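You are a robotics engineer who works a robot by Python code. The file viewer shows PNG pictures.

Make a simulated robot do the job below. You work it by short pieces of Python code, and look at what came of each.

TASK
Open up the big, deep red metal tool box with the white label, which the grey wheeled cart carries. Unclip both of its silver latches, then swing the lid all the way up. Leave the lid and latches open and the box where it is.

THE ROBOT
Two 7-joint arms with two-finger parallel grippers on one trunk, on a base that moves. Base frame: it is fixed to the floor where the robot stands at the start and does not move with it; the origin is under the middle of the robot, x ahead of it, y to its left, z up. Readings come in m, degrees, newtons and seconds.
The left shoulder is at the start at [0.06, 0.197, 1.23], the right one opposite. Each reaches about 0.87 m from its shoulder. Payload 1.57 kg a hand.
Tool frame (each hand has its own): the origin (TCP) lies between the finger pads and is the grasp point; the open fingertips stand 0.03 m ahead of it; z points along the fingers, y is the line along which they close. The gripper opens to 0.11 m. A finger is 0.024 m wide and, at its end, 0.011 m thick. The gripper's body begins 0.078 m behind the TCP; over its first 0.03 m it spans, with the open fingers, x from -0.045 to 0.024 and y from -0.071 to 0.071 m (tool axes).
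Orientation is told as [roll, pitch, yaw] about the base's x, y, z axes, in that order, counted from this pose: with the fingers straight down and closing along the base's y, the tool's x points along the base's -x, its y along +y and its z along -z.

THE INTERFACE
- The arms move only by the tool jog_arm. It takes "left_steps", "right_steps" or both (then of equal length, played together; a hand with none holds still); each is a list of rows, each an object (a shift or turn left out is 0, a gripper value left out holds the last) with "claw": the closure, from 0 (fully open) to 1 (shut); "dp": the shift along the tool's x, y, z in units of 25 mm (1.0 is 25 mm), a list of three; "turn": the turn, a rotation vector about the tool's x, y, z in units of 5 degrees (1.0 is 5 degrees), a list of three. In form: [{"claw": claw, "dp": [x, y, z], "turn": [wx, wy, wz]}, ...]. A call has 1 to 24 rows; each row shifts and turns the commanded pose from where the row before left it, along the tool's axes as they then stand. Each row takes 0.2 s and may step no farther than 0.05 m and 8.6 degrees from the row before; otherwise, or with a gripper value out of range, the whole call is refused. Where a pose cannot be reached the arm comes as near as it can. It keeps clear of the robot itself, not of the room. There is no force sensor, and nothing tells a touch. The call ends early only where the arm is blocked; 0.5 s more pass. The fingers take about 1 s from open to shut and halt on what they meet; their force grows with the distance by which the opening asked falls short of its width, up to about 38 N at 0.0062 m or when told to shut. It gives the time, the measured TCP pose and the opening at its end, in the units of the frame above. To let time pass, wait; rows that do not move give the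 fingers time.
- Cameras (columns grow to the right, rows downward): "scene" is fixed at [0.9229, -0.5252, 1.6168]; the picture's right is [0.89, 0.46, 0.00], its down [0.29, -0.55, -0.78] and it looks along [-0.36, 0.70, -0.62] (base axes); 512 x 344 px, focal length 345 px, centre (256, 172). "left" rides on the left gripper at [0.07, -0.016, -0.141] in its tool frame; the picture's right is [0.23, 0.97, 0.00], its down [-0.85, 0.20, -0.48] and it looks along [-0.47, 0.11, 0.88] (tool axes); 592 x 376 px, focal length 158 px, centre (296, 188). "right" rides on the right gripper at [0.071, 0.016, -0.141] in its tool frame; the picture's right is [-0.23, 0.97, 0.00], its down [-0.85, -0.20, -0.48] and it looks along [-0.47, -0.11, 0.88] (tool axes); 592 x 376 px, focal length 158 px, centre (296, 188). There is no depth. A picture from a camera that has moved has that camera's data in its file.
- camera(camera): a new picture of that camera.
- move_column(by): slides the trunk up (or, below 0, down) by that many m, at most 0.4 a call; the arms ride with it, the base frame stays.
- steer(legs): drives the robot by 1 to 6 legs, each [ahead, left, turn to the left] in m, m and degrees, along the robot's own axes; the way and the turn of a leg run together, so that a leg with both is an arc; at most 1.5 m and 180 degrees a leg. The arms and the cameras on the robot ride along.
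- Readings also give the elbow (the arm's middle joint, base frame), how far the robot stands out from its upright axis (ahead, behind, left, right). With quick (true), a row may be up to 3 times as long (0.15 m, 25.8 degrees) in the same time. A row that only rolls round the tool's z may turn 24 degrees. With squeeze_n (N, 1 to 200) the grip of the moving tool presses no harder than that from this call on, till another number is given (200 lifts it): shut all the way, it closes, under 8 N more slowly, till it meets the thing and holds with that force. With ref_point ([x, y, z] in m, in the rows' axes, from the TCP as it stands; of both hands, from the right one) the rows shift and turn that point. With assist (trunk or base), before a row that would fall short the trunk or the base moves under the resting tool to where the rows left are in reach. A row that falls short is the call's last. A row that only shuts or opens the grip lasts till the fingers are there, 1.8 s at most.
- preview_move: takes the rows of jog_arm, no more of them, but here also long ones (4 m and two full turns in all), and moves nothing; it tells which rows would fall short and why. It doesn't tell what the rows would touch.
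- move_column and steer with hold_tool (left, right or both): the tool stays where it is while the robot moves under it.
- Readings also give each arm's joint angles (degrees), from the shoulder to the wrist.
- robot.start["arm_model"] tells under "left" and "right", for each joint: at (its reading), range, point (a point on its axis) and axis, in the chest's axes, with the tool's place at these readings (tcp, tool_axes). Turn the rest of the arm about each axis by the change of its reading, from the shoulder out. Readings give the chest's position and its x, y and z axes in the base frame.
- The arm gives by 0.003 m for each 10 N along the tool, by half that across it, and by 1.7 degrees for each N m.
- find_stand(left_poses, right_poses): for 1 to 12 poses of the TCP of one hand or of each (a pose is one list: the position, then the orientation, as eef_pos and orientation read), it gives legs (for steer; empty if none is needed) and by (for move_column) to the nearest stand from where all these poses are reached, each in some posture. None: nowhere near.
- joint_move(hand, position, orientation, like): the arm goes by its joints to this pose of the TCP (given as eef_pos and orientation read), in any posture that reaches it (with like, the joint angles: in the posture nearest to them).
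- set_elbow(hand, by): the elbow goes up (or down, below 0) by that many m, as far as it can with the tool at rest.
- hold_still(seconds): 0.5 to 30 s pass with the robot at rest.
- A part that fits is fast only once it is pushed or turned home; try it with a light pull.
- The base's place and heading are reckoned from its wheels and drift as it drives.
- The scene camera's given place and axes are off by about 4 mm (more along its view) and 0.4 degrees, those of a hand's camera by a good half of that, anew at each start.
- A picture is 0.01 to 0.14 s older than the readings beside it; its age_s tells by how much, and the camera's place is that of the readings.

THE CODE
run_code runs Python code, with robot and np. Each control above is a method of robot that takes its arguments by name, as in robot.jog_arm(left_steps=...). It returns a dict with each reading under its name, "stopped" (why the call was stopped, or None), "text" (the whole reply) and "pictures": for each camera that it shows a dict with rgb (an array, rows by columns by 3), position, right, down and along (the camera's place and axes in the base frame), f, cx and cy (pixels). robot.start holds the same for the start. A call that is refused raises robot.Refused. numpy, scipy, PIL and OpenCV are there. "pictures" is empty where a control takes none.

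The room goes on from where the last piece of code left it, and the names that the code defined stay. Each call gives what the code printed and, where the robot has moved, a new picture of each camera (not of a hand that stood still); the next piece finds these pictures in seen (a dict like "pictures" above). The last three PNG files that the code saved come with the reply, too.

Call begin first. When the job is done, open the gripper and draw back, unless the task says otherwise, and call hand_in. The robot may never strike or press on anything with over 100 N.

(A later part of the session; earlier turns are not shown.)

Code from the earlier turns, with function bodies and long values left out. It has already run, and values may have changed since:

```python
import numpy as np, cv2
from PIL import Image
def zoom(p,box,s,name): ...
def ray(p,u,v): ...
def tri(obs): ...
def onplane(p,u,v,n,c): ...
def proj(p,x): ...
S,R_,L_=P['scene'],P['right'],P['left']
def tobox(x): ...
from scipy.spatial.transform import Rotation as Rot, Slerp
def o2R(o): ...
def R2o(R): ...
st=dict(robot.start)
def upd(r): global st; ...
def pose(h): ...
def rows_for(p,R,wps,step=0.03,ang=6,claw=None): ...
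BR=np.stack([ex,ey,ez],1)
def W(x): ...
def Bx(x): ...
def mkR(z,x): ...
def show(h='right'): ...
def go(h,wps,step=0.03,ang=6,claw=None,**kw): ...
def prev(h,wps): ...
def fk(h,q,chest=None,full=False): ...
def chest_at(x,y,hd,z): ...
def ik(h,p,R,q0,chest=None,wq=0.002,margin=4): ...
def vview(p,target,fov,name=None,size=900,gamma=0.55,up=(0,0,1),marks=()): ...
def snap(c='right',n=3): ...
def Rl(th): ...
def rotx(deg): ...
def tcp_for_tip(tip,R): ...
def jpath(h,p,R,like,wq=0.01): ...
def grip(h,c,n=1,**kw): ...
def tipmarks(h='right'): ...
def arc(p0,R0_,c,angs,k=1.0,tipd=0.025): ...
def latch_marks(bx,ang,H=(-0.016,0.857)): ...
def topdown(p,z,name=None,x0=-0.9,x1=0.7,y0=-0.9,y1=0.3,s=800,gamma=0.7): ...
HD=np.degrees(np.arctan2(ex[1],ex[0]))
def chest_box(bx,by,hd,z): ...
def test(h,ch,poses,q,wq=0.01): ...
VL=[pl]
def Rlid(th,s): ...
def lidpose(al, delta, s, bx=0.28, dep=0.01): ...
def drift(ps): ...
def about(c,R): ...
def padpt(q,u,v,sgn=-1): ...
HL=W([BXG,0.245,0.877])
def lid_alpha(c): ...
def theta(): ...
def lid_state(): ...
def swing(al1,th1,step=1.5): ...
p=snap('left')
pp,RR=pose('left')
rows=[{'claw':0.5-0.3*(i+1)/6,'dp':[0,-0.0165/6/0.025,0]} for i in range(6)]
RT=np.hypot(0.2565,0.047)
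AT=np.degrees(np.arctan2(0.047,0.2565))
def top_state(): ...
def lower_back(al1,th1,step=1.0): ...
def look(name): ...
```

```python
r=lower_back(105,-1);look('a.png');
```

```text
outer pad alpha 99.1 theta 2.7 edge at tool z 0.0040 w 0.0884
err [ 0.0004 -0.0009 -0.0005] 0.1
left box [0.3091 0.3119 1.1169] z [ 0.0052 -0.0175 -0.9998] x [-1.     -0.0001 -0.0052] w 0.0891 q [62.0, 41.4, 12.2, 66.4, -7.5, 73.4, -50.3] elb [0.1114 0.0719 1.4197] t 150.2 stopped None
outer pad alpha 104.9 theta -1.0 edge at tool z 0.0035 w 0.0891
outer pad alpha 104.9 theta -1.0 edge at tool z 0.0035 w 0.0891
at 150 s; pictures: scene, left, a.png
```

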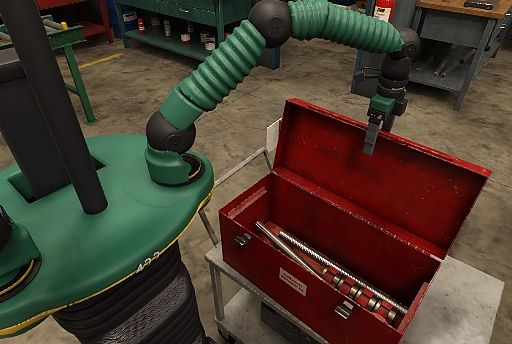

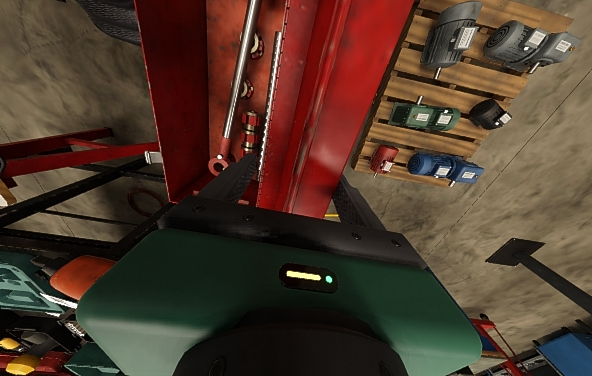

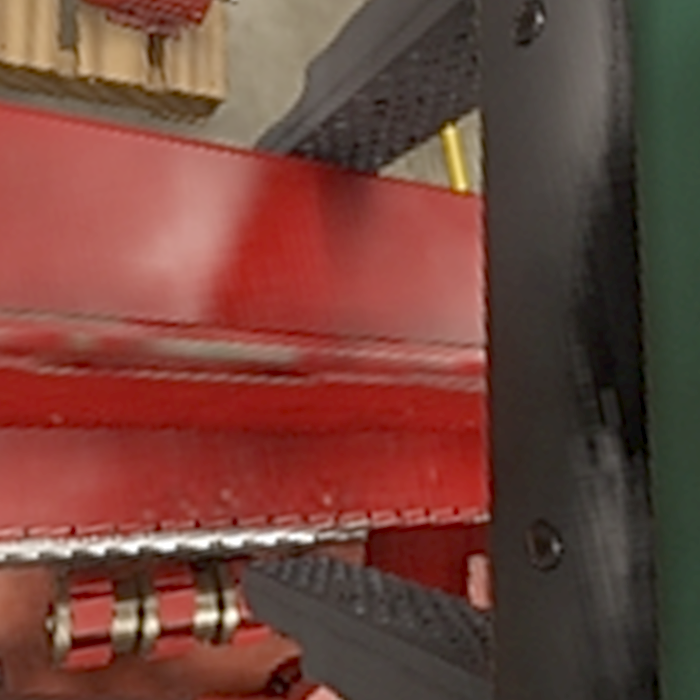

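```python
r=lower_back(111,-5);look('a.png');
```

```text
outer pad alpha 104.9 theta -1.0 edge at tool z 0.0035 w 0.0891
err [ 0.0006  0.003  -0.0011] 0.14
left box [0.309  0.3397 1.1058] z [ 0.0035 -0.0854 -0.9963] x [-1.     -0.0001 -0.0035] w 0.0889 q [62.9, 50.6, 12.2, 51.9, -6.6, 81.8, -53.3] elb [0.1242 0.1024 1.3814] t 152.1 stopped None
outer pad alpha 111.7 theta -4.9 edge at tool z 0.0040 w 0.0889
outer pad alpha 111.7 theta -4.9 edge at tool z 0.0040 w 0.0889
at 152 s; pictures: scene, left, a.png
```

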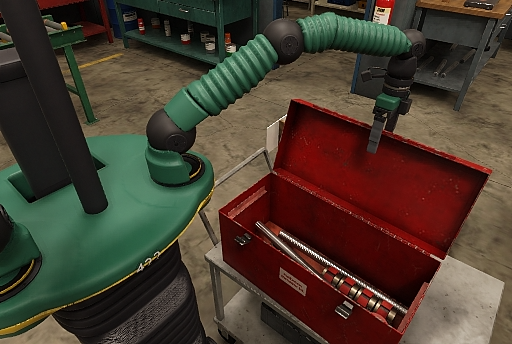

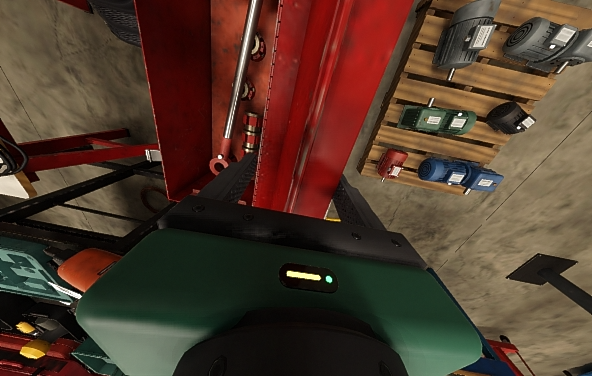

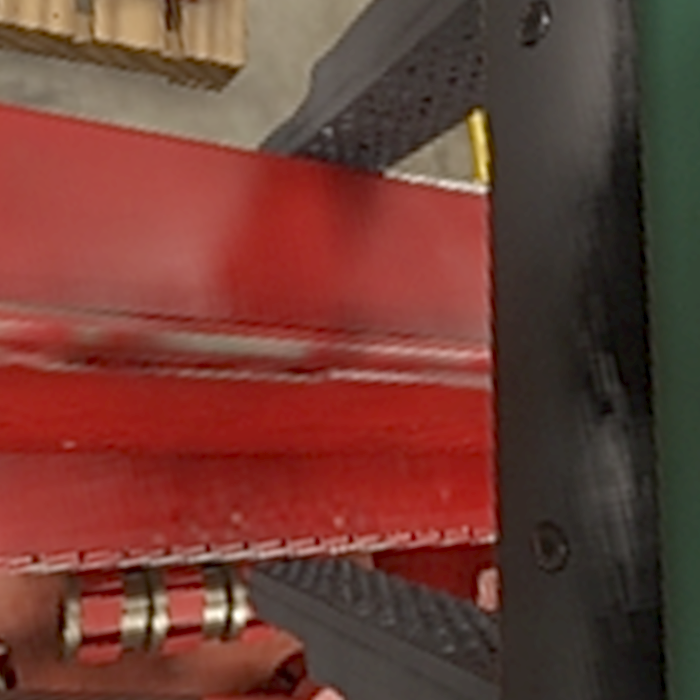

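```python
r=lower_back(117,-7);look('a.png');
```

```text
outer pad alpha 111.7 theta -4.9 edge at tool z 0.0040 w 0.0889
err [-0.0006  0.0002  0.0005] 0.25
left box [0.3084 0.3599 1.0942] z [ 0.0015 -0.1184 -0.993 ] x [-1.      0.0017 -0.0017] w 0.089 q [62.9, 58.8, 12.0, 38.4, -6.5, 88.7, -55.6] elb [0.1342 0.121  1.3426] t 153.6 stopped None
outer pad alpha 117.1 theta -6.8 edge at tool z 0.0050 w 0.0890
outer pad alpha 117.1 theta -6.8 edge at tool z 0.0050 w 0.0890
at 154 s; pictures: scene, left, a.png
```

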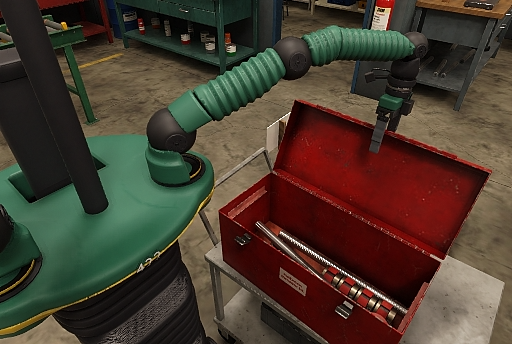

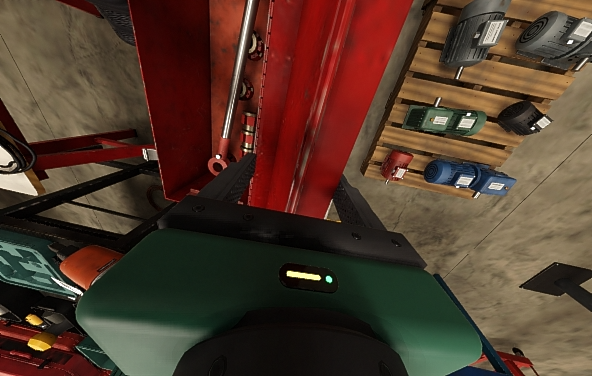

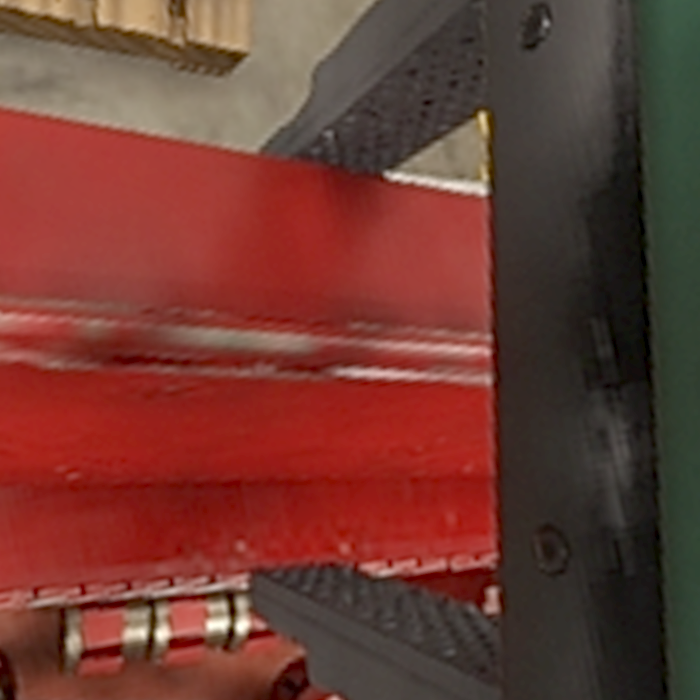

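```python
al,s=top_state();pp,RR=pose('left');off=np.array([0,st['left_width']/2,s]);c0=pp+RR@off
wps=[]
for t in (3,6,9,12,15):
    R=RR@Rot.from_rotvec([0,-np.radians(t),0]).as_matrix();wps.append((c0-R@off+0.002*t/15*RR[:,2],R))
r=go('left',wps);look('a.png')
r=lower_back(123,-12);look('b.png');
```

```text
outer pad alpha 117.1 theta -6.8 edge at tool z 0.0050 w 0.0890
err [0.0004 0.0011 0.0033] 0.67
left box [0.3072 0.3608 1.0953] z [ 0.2671 -0.1053 -0.9579] x [-0.9637 -0.0287 -0.2656] w 0.0895 q [73.6, 49.6, 18.3, 58.8, 2.8, 70.9, -61.7] elb [0.0793 0.1193 1.3849] t 155.0 stopped None
outer pad alpha 117.3 theta -6.3 edge at tool z 0.0075 w 0.0895
outer pad alpha 117.3 theta -6.3 edge at tool z 0.0075 w 0.0895
err [-0.0006  0.0002 -0.0028] 0.38
left box [0.3066 0.3818 1.0801] z [ 0.2637 -0.2046 -0.9427] x [-0.9646 -0.0506 -0.2588] w 0.0897 q [72.0, 62.5, 18.0, 36.8, 3.2, 85.1, -61.8] elb [0.0948 0.1461 1.3247] t 156.7 stopped None
outer pad alpha 123.2 theta -12.2 edge at tool z 0.0050 w 0.0897
outer pad alpha 123.2 theta -12.2 edge at tool z 0.0050 w 0.0897
at 157 s; pictures: scene, left, a.png, b.png
```

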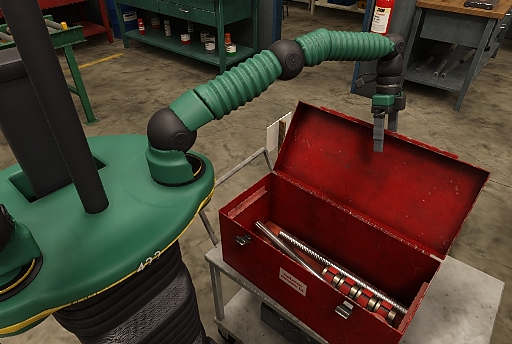

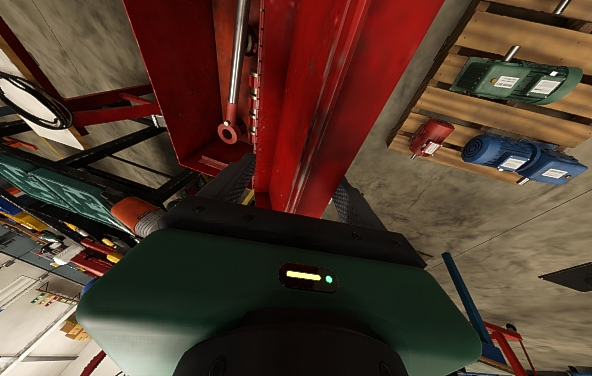

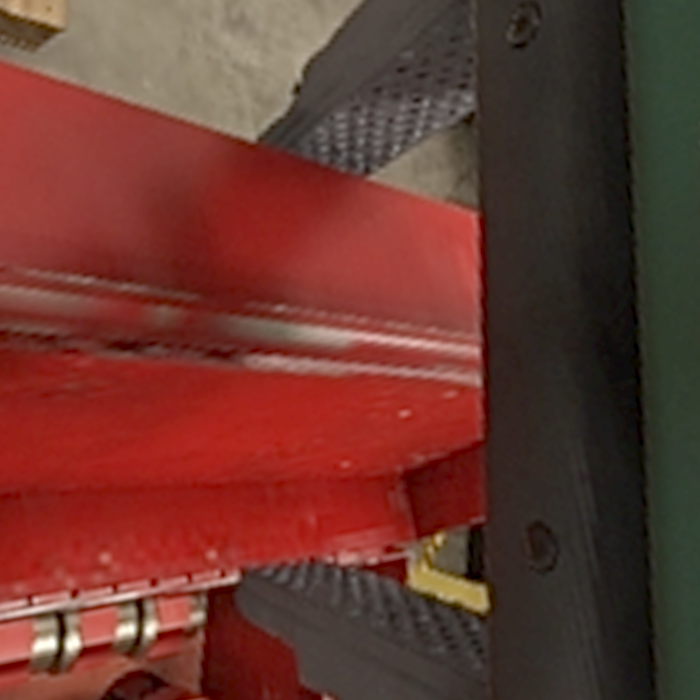

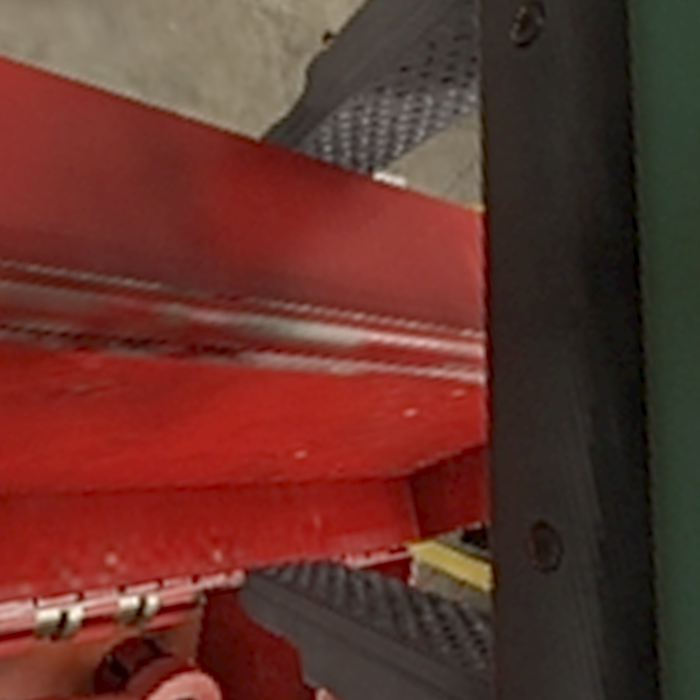

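```python
def yaw_about_contact(deg,push=0.0):
    al,s=top_state();pp,RR=pose('left');off=np.array([0,st['left_width']/2,s]);c0=pp+RR@off
    n=int(np.ceil(abs(deg)/3));wps=[]
    for f in np.arange(1,n+1)/n:
        R=RR@Rot.from_rotvec([0,-np.radians(deg*f),0]).as_matrix();wps.append((c0-R@off+push*f*R[:,2],R))
    return go('left',wps)
yaw_about_contact(12,0.004)
r=lower_back(128,-15);look('a.png');
```

```text
outer pad alpha 123.2 theta -12.2 edge at tool z 0.0050 w 0.0897
err [0.0003 0.0036 0.0042] 1.09
left box [0.3069 0.3846 1.0805] z [ 0.4574 -0.1712 -0.8726] x [-0.8893 -0.0935 -0.4478] w 0.0904 q [80.6, 56.5, 23.3, 53.5, 10.4, 71.1, -67.4] elb [0.0568 0.1445 1.3577] t 158.1 stopped None
outer pad alpha 124.0 theta -11.1 edge at tool z 0.0095 w 0.0904
err [ 0.0004  0.001  -0.0028] 0.21
left box [0.307  0.3995 1.0673] z [ 0.4561 -0.2317 -0.8592] x [-0.8899 -0.1204 -0.4399] w 0.0906 q [78.3, 65.8, 22.6, 37.3, 10.2, 81.1, -66.1] elb [0.0716 0.1613 1.3079] t 159.5 stopped None
outer pad alpha 128.5 theta -15.1 edge at tool z 0.0080 w 0.0906
outer pad alpha 128.5 theta -15.1 edge at tool z 0.0080 w 0.0906
at 160 s; pictures: scene, left, a.png
```

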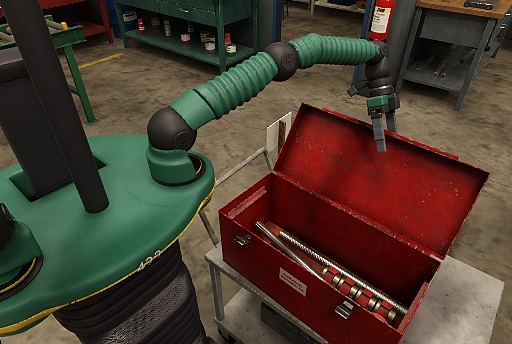

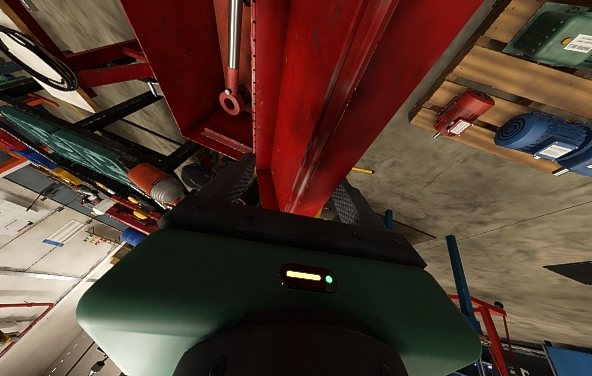

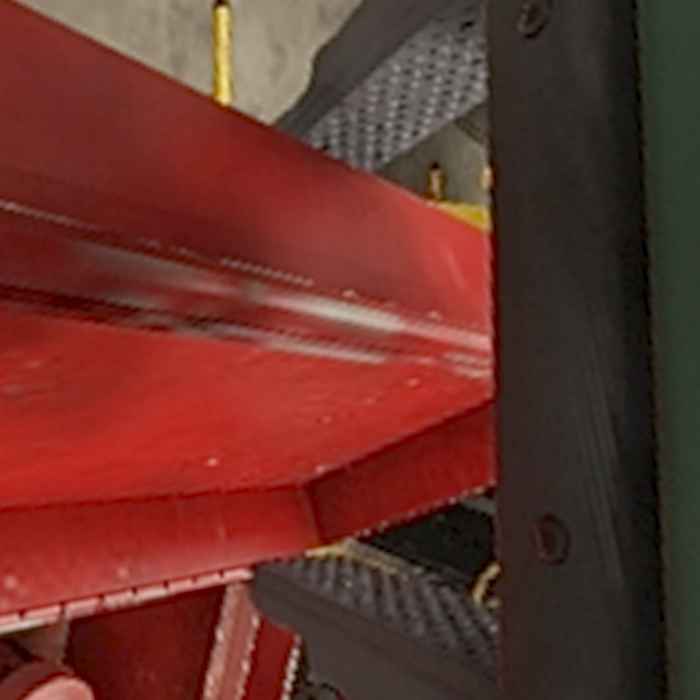

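```python
p_before=pose('left')[0]
r=upd(robot.steer(legs=[[0.13,0.016,0]],hold_tool='left'));print(r['stopped'])
x,y,hd=st['robot x, y, heading'];print(Bx([x,y,0]),hd-HD);show('left');print(pose('left')[0]-p_before)
look('a.png');
topdown(snap('right',1),0.03,'b.png',s=600);
```

```text
None
[ 0.0628 -0.305   0.    ] -0.3968496887921358
left box [0.3071 0.3996 1.0666] z [ 0.456 -0.233 -0.859] x [-0.89   -0.1141 -0.4415] w 0.0906 q [95.1, 53.2, 23.2, 62.9, 11.6, 75.1, -79.6] elb [0.1155 0.1585 1.3697] t 162.6 stopped None
[ 0.0001  0.0001 -0.0007]
outer pad alpha 128.5 theta -15.2 edge at tool z 0.0075 w 0.0906
at 163 s; pictures: scene, right, a.png, b.png
```

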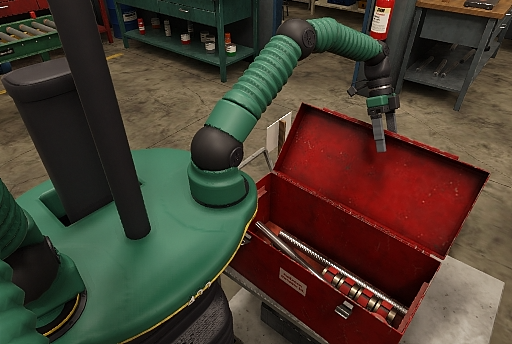

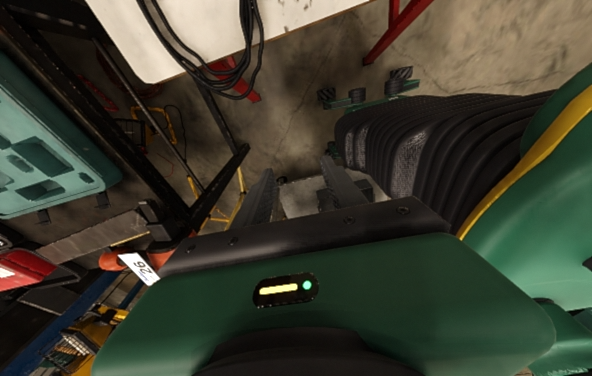

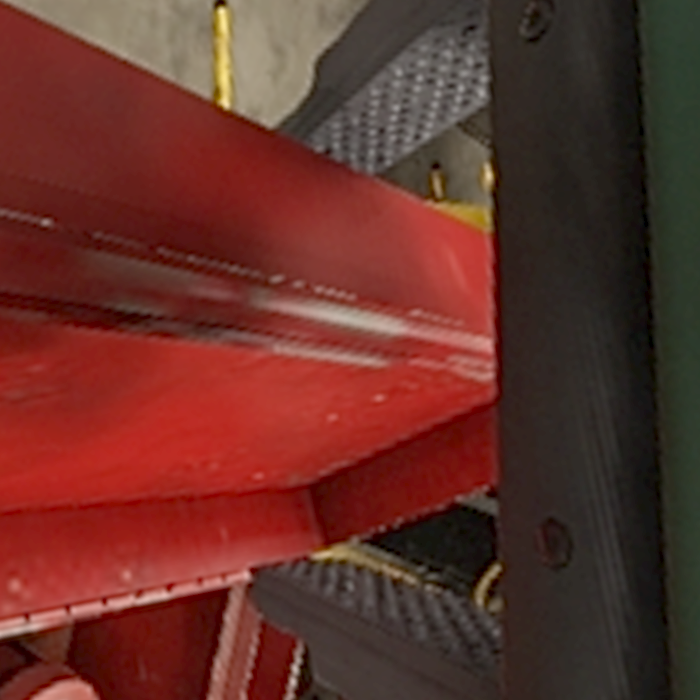

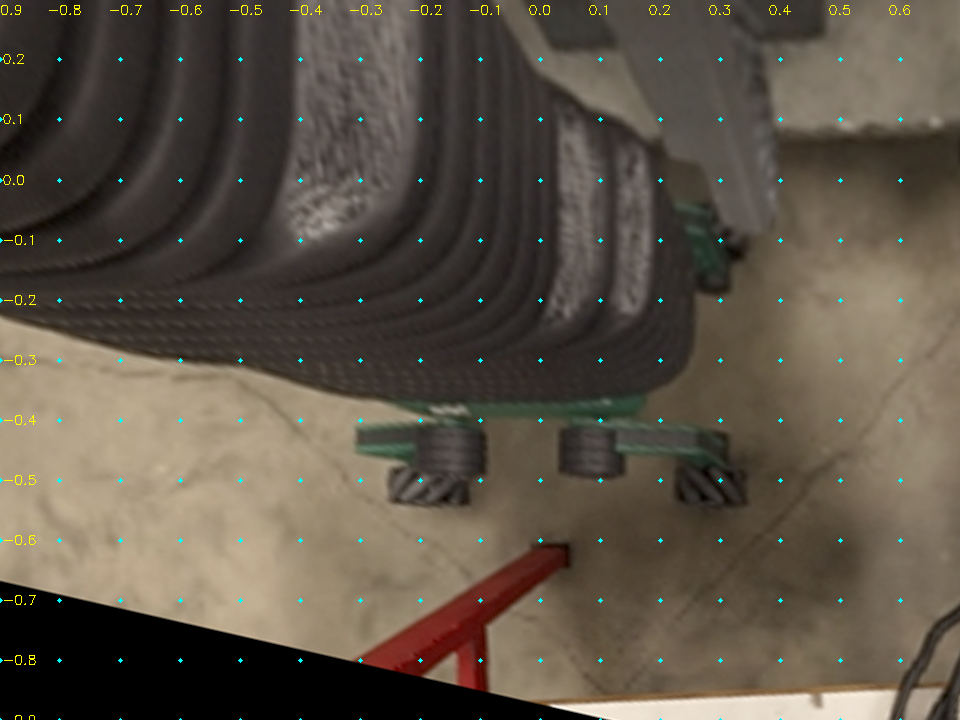

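```python
r=lower_back(134,-20.5);look('a.png');
```

```text
outer pad alpha 128.5 theta -15.2 edge at tool z 0.0075 w 0.0906
err [-0.0007 -0.003   0.0011] 0.37
left box [0.3071 0.4138 1.052 ] z [ 0.454  -0.3153 -0.8334] x [-0.8909 -0.1491 -0.4289] w 0.0882 q [91.3, 65.1, 21.8, 43.5, 10.7, 87.3, -76.4] elb [0.1311 0.1879 1.3084] t 164.4 stopped None
outer pad alpha 132.8 theta -20.7 edge at tool z 0.0040 w 0.0882
outer pad alpha 132.8 theta -20.7 edge at tool z 0.0040 w 0.0882
at 164 s; pictures: scene, left, a.png
```

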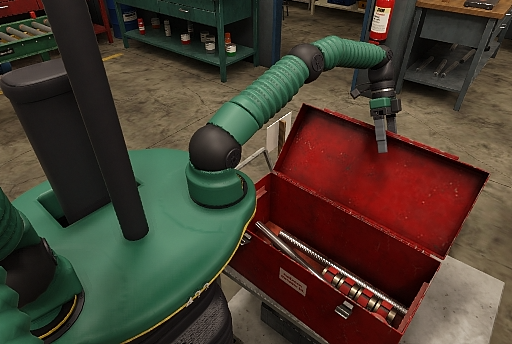

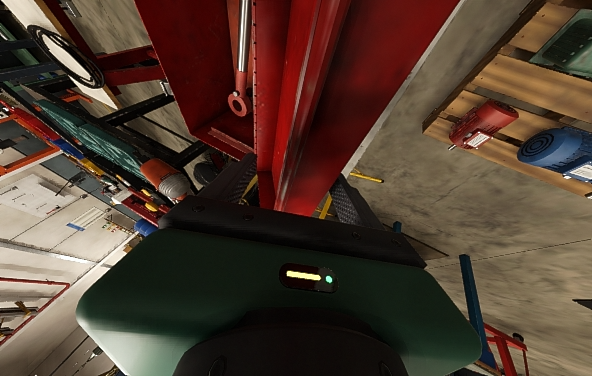

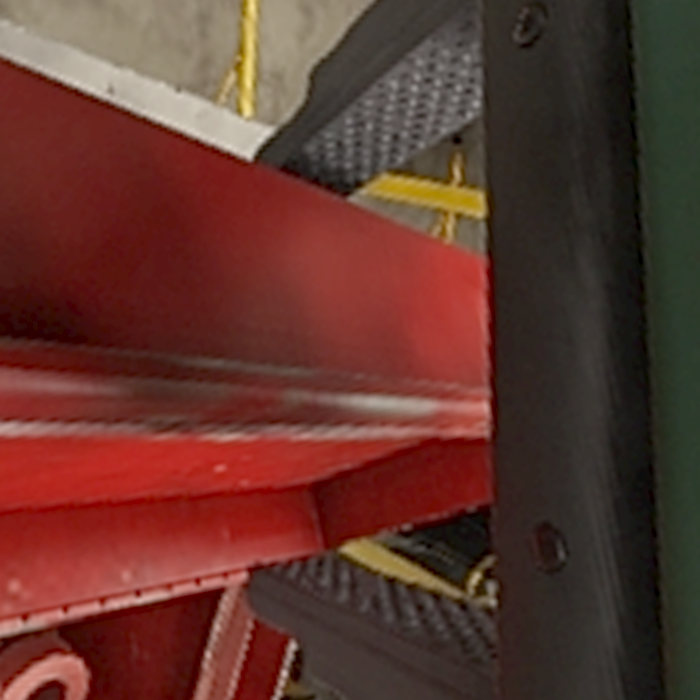

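```python
Sstop=snap('scene')
r=grip('left',0.0,squeeze_n=200)
pp,RR=pose('left')
p1=pp-0.03*RR[:,2]
r=go('left',[(p1,RR)],step=0.006)
look('a.png')
R_up=rotx(20)@RR
r=go('left',[(p1+np.array([0,0,0.045]),rotx(8)@RR),(W([0.32,0.36,1.22]),R_up)],step=0.012,ang=3)
ps=snap('scene')
Image.fromarray(np.hstack([vview(Sstop,W([0.3,0.3,0.95]),45,size=700,gamma=0.7)['rgb'],vview(ps,W([0.3,0.3,0.95]),45,size=700,gamma=0.7)['rgb']])).save('b.png')
```

```text
width 0.1101 None
err [0.0008 0.0019 0.    ] 0.11
left box [0.2929 0.424  1.0787] z [ 0.4578 -0.3088 -0.8337] x [-0.889  -0.1472 -0.4337] w 0.1101 q [91.3, 67.1, 21.7, 34.4, 10.6, 94.3, -75.9] elb [0.1342 0.1908 1.302 ] t 166.5 stopped None
outer pad alpha 135.8 theta -20.3 edge at tool z 0.0455 w 0.1101
err [-0.0012 -0.0013  0.0005] 0.34
left box [0.3191 0.3584 1.2205] z [ 0.4602 -0.0068 -0.8878] x [-0.8878  0.0031 -0.4602] w 0.1101 q [98.0, 27.5, 26.2, 77.7, 15.7, 70.8, -79.5] elb [0.1151 0.0646 1.4726] t 169.8 stopped None
at 170 s; pictures: scene, left, a.png, b.png
```

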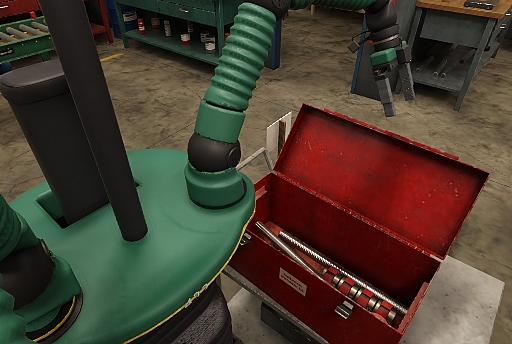

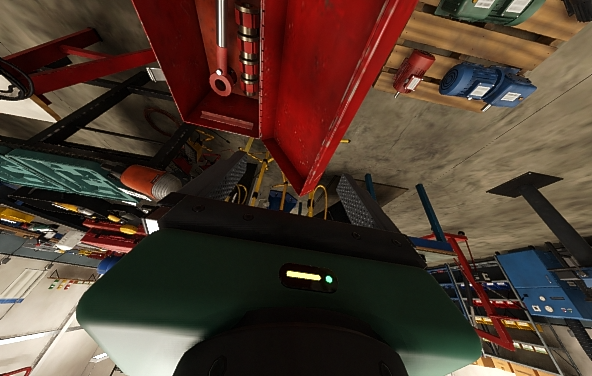

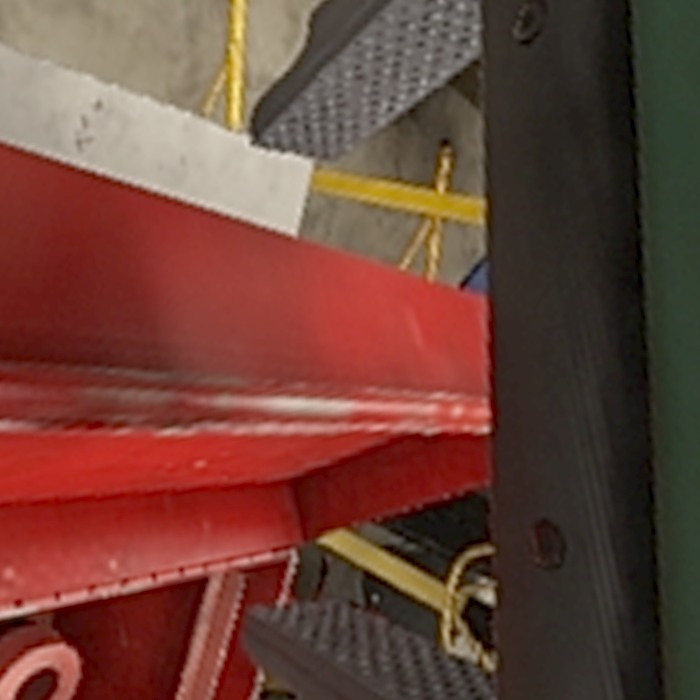

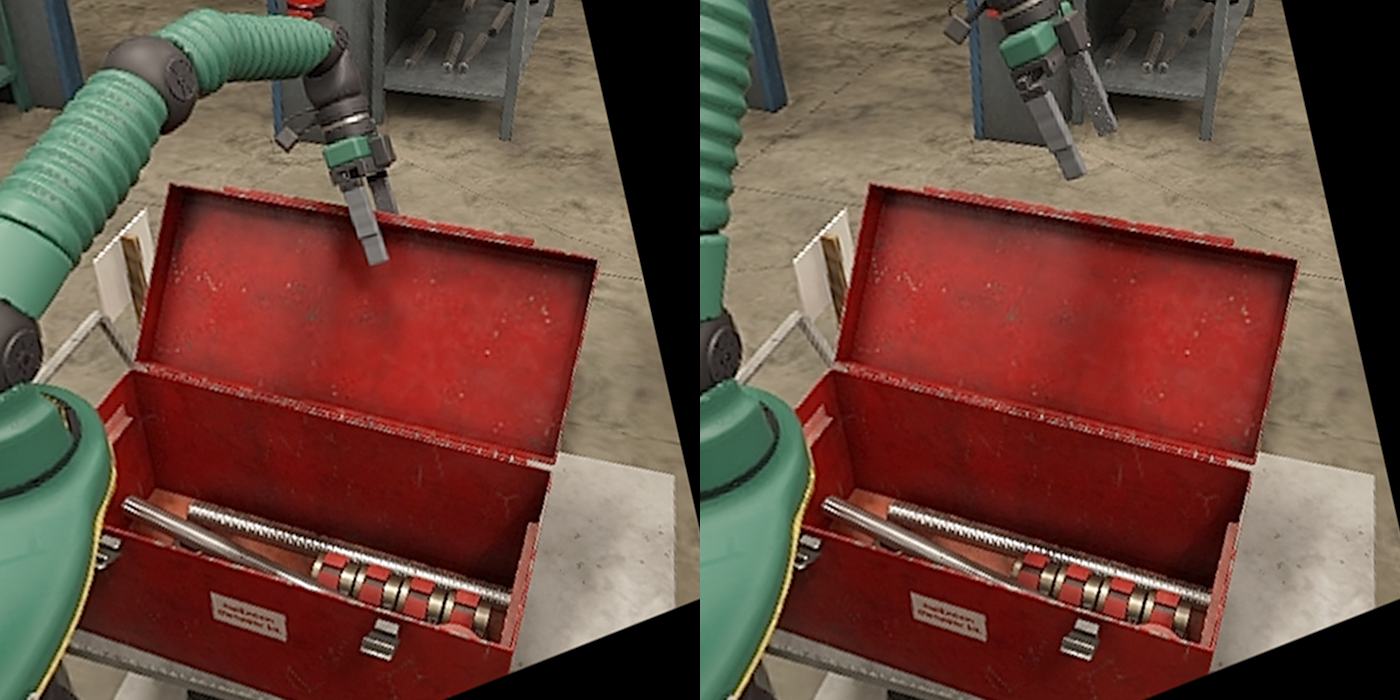

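```python
Rd=Rlid(0,-1)
r=go('left',[(W([0.42,0.15,1.28]),Rd),(W([0.50,-0.11,1.28]),Rd)],step=0.04)
r=grip('right',0.0,squeeze_n=200)
r=upd(robot.steer(legs=[[-0.13,-0.012,0]]));print(r['stopped'])
r=upd(robot.steer(legs=[[-0.2,0,0]]));print(r['stopped'])
x,y,hd=st['robot x, y, heading'];print(Bx([x,y,0]),hd-HD)
r=upd(robot.steer(legs=[[-0.2,0,0]]));print(r['stopped'])
x,y,hd=st['robot x, y, heading'];print(Bx([x,y,0]),hd-HD)
r=upd(robot.hold_still(seconds=2));show();show('left')
ps=snap('scene');Sref=S;drift(ps)
Image.fromarray(np.hstack([vview(S,W([0.28,0.08,0.85]),50,size=750,gamma=0.7)['rgb'],vview(ps,W([0.28,0.08,0.85]),50,size=750,gamma=0.7)['rgb']])).save('a.png')
Image.fromarray(np.hstack([vview(ps,W([0.12,-0.016,0.865]),9,size=600,gamma=0.6)['rgb'],vview(ps,W([0.45,-0.016,0.865]),9,size=600,gamma=0.6)['rgb']])).save('b.png')
```

```text
err [ 0.0018  0.0013 -0.0033] 0.24
left box [ 0.5015 -0.1083  1.2767] z [-0.0035 -0.0017 -1.    ] x [-1.      0.0017  0.0035] w 0.1101 q [46.0, 8.2, 51.1, 89.8, -6.3, 85.1, 5.6] elb [ 0.1901 -0.0814  1.5155] t 173.6 stopped None
width 0.1095 None
None
None
[-0.2737 -0.3194  0.    ] 0.0031503112078645756
None
[-0.4764 -0.3125  0.    ] -0.29684968879213613
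right box [-0.0332 -0.5443  1.0993] z [ 0.0001  0.0854 -0.9963] x [-0.0017 -0.9963 -0.0854] w 0.1095 q [9.5, 15.3, 2.4, 111.4, 5.3, 53.9, -100.5] elb [-0.3    -0.5301  1.4991] t 183.7 stopped None
left box [-0.0357 -0.1191  1.2772] z [-0.0035  0.     -1.    ] x [-1.      0.0017  0.0035] w 0.1101 q [46.0, 8.2, 51.1, 89.8, -6.4, 85.1, 5.6] elb [-0.348  -0.0924  1.5152] t 183.7 stopped None
[('label', -0.1, -0.1, 0.69), ('latch', -8.6, 12.8, 0.1), ('cartR', 0.5, 0.1, 0.98), ('cartL', 0.1, 0.0, 1.01), ('handle', 0.1, -0.2, 1.04)]
at 184 s; pictures: scene, right, left, a.png, b.png
```

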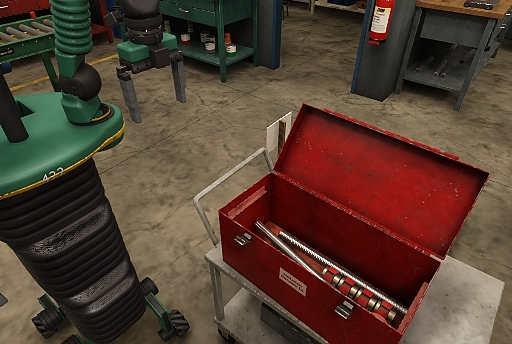

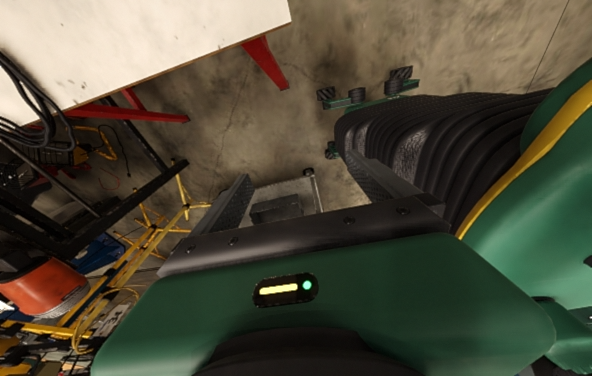

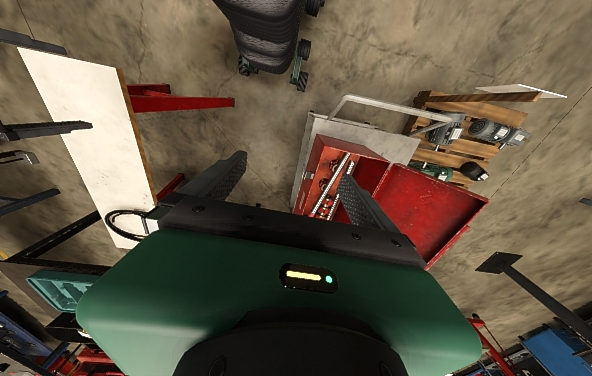

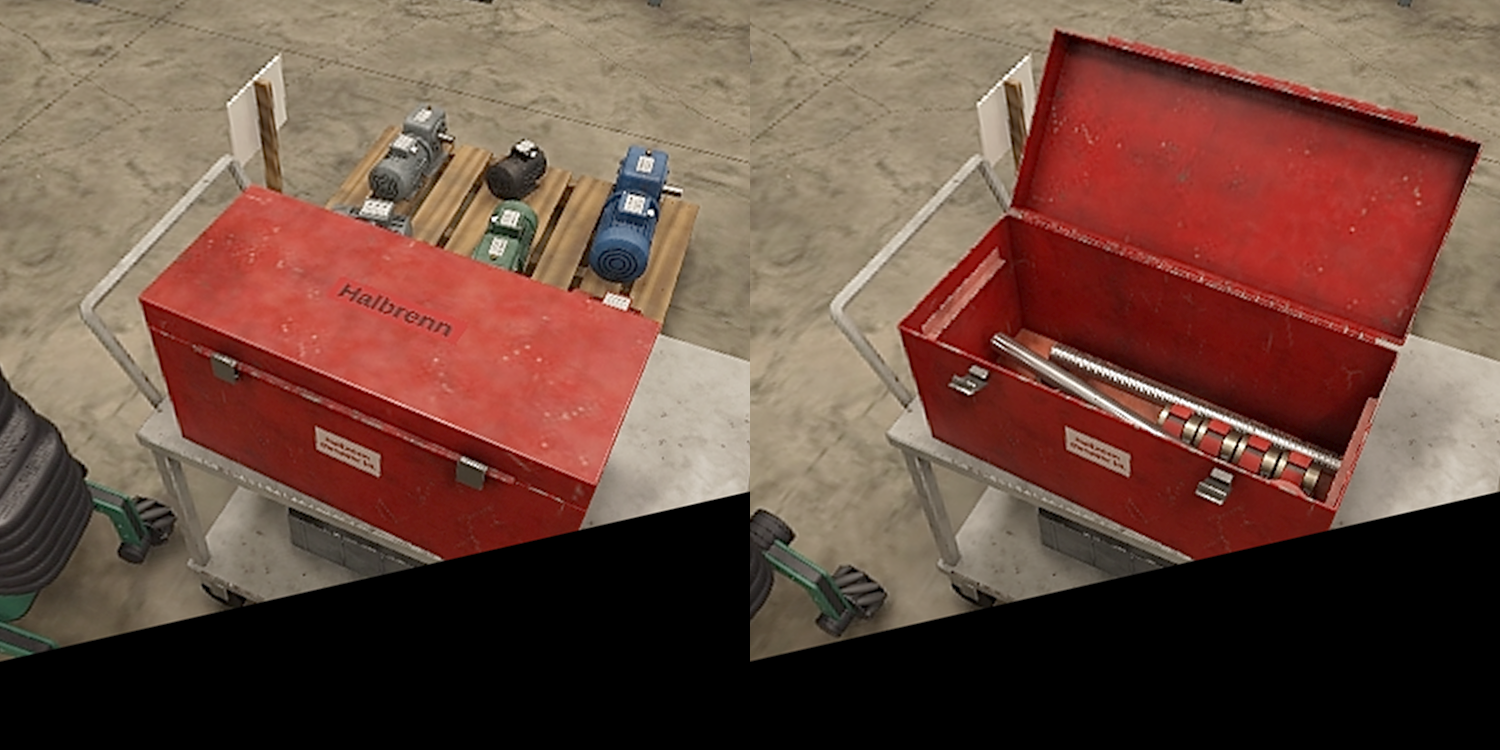

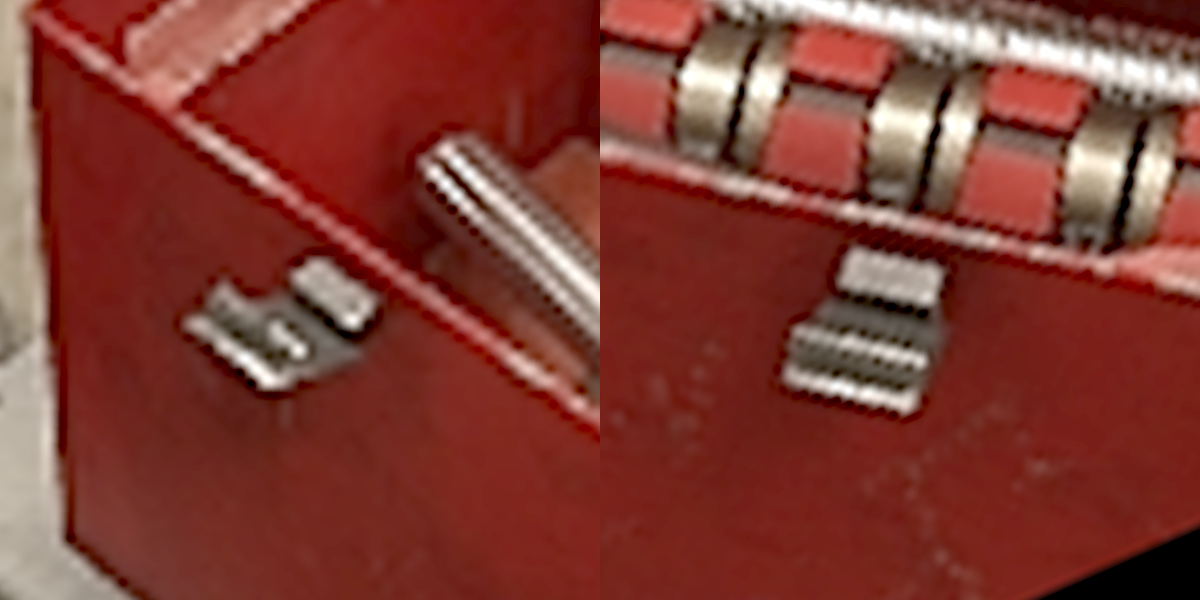

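Request:
hand_in()

```text
Handed in.
```

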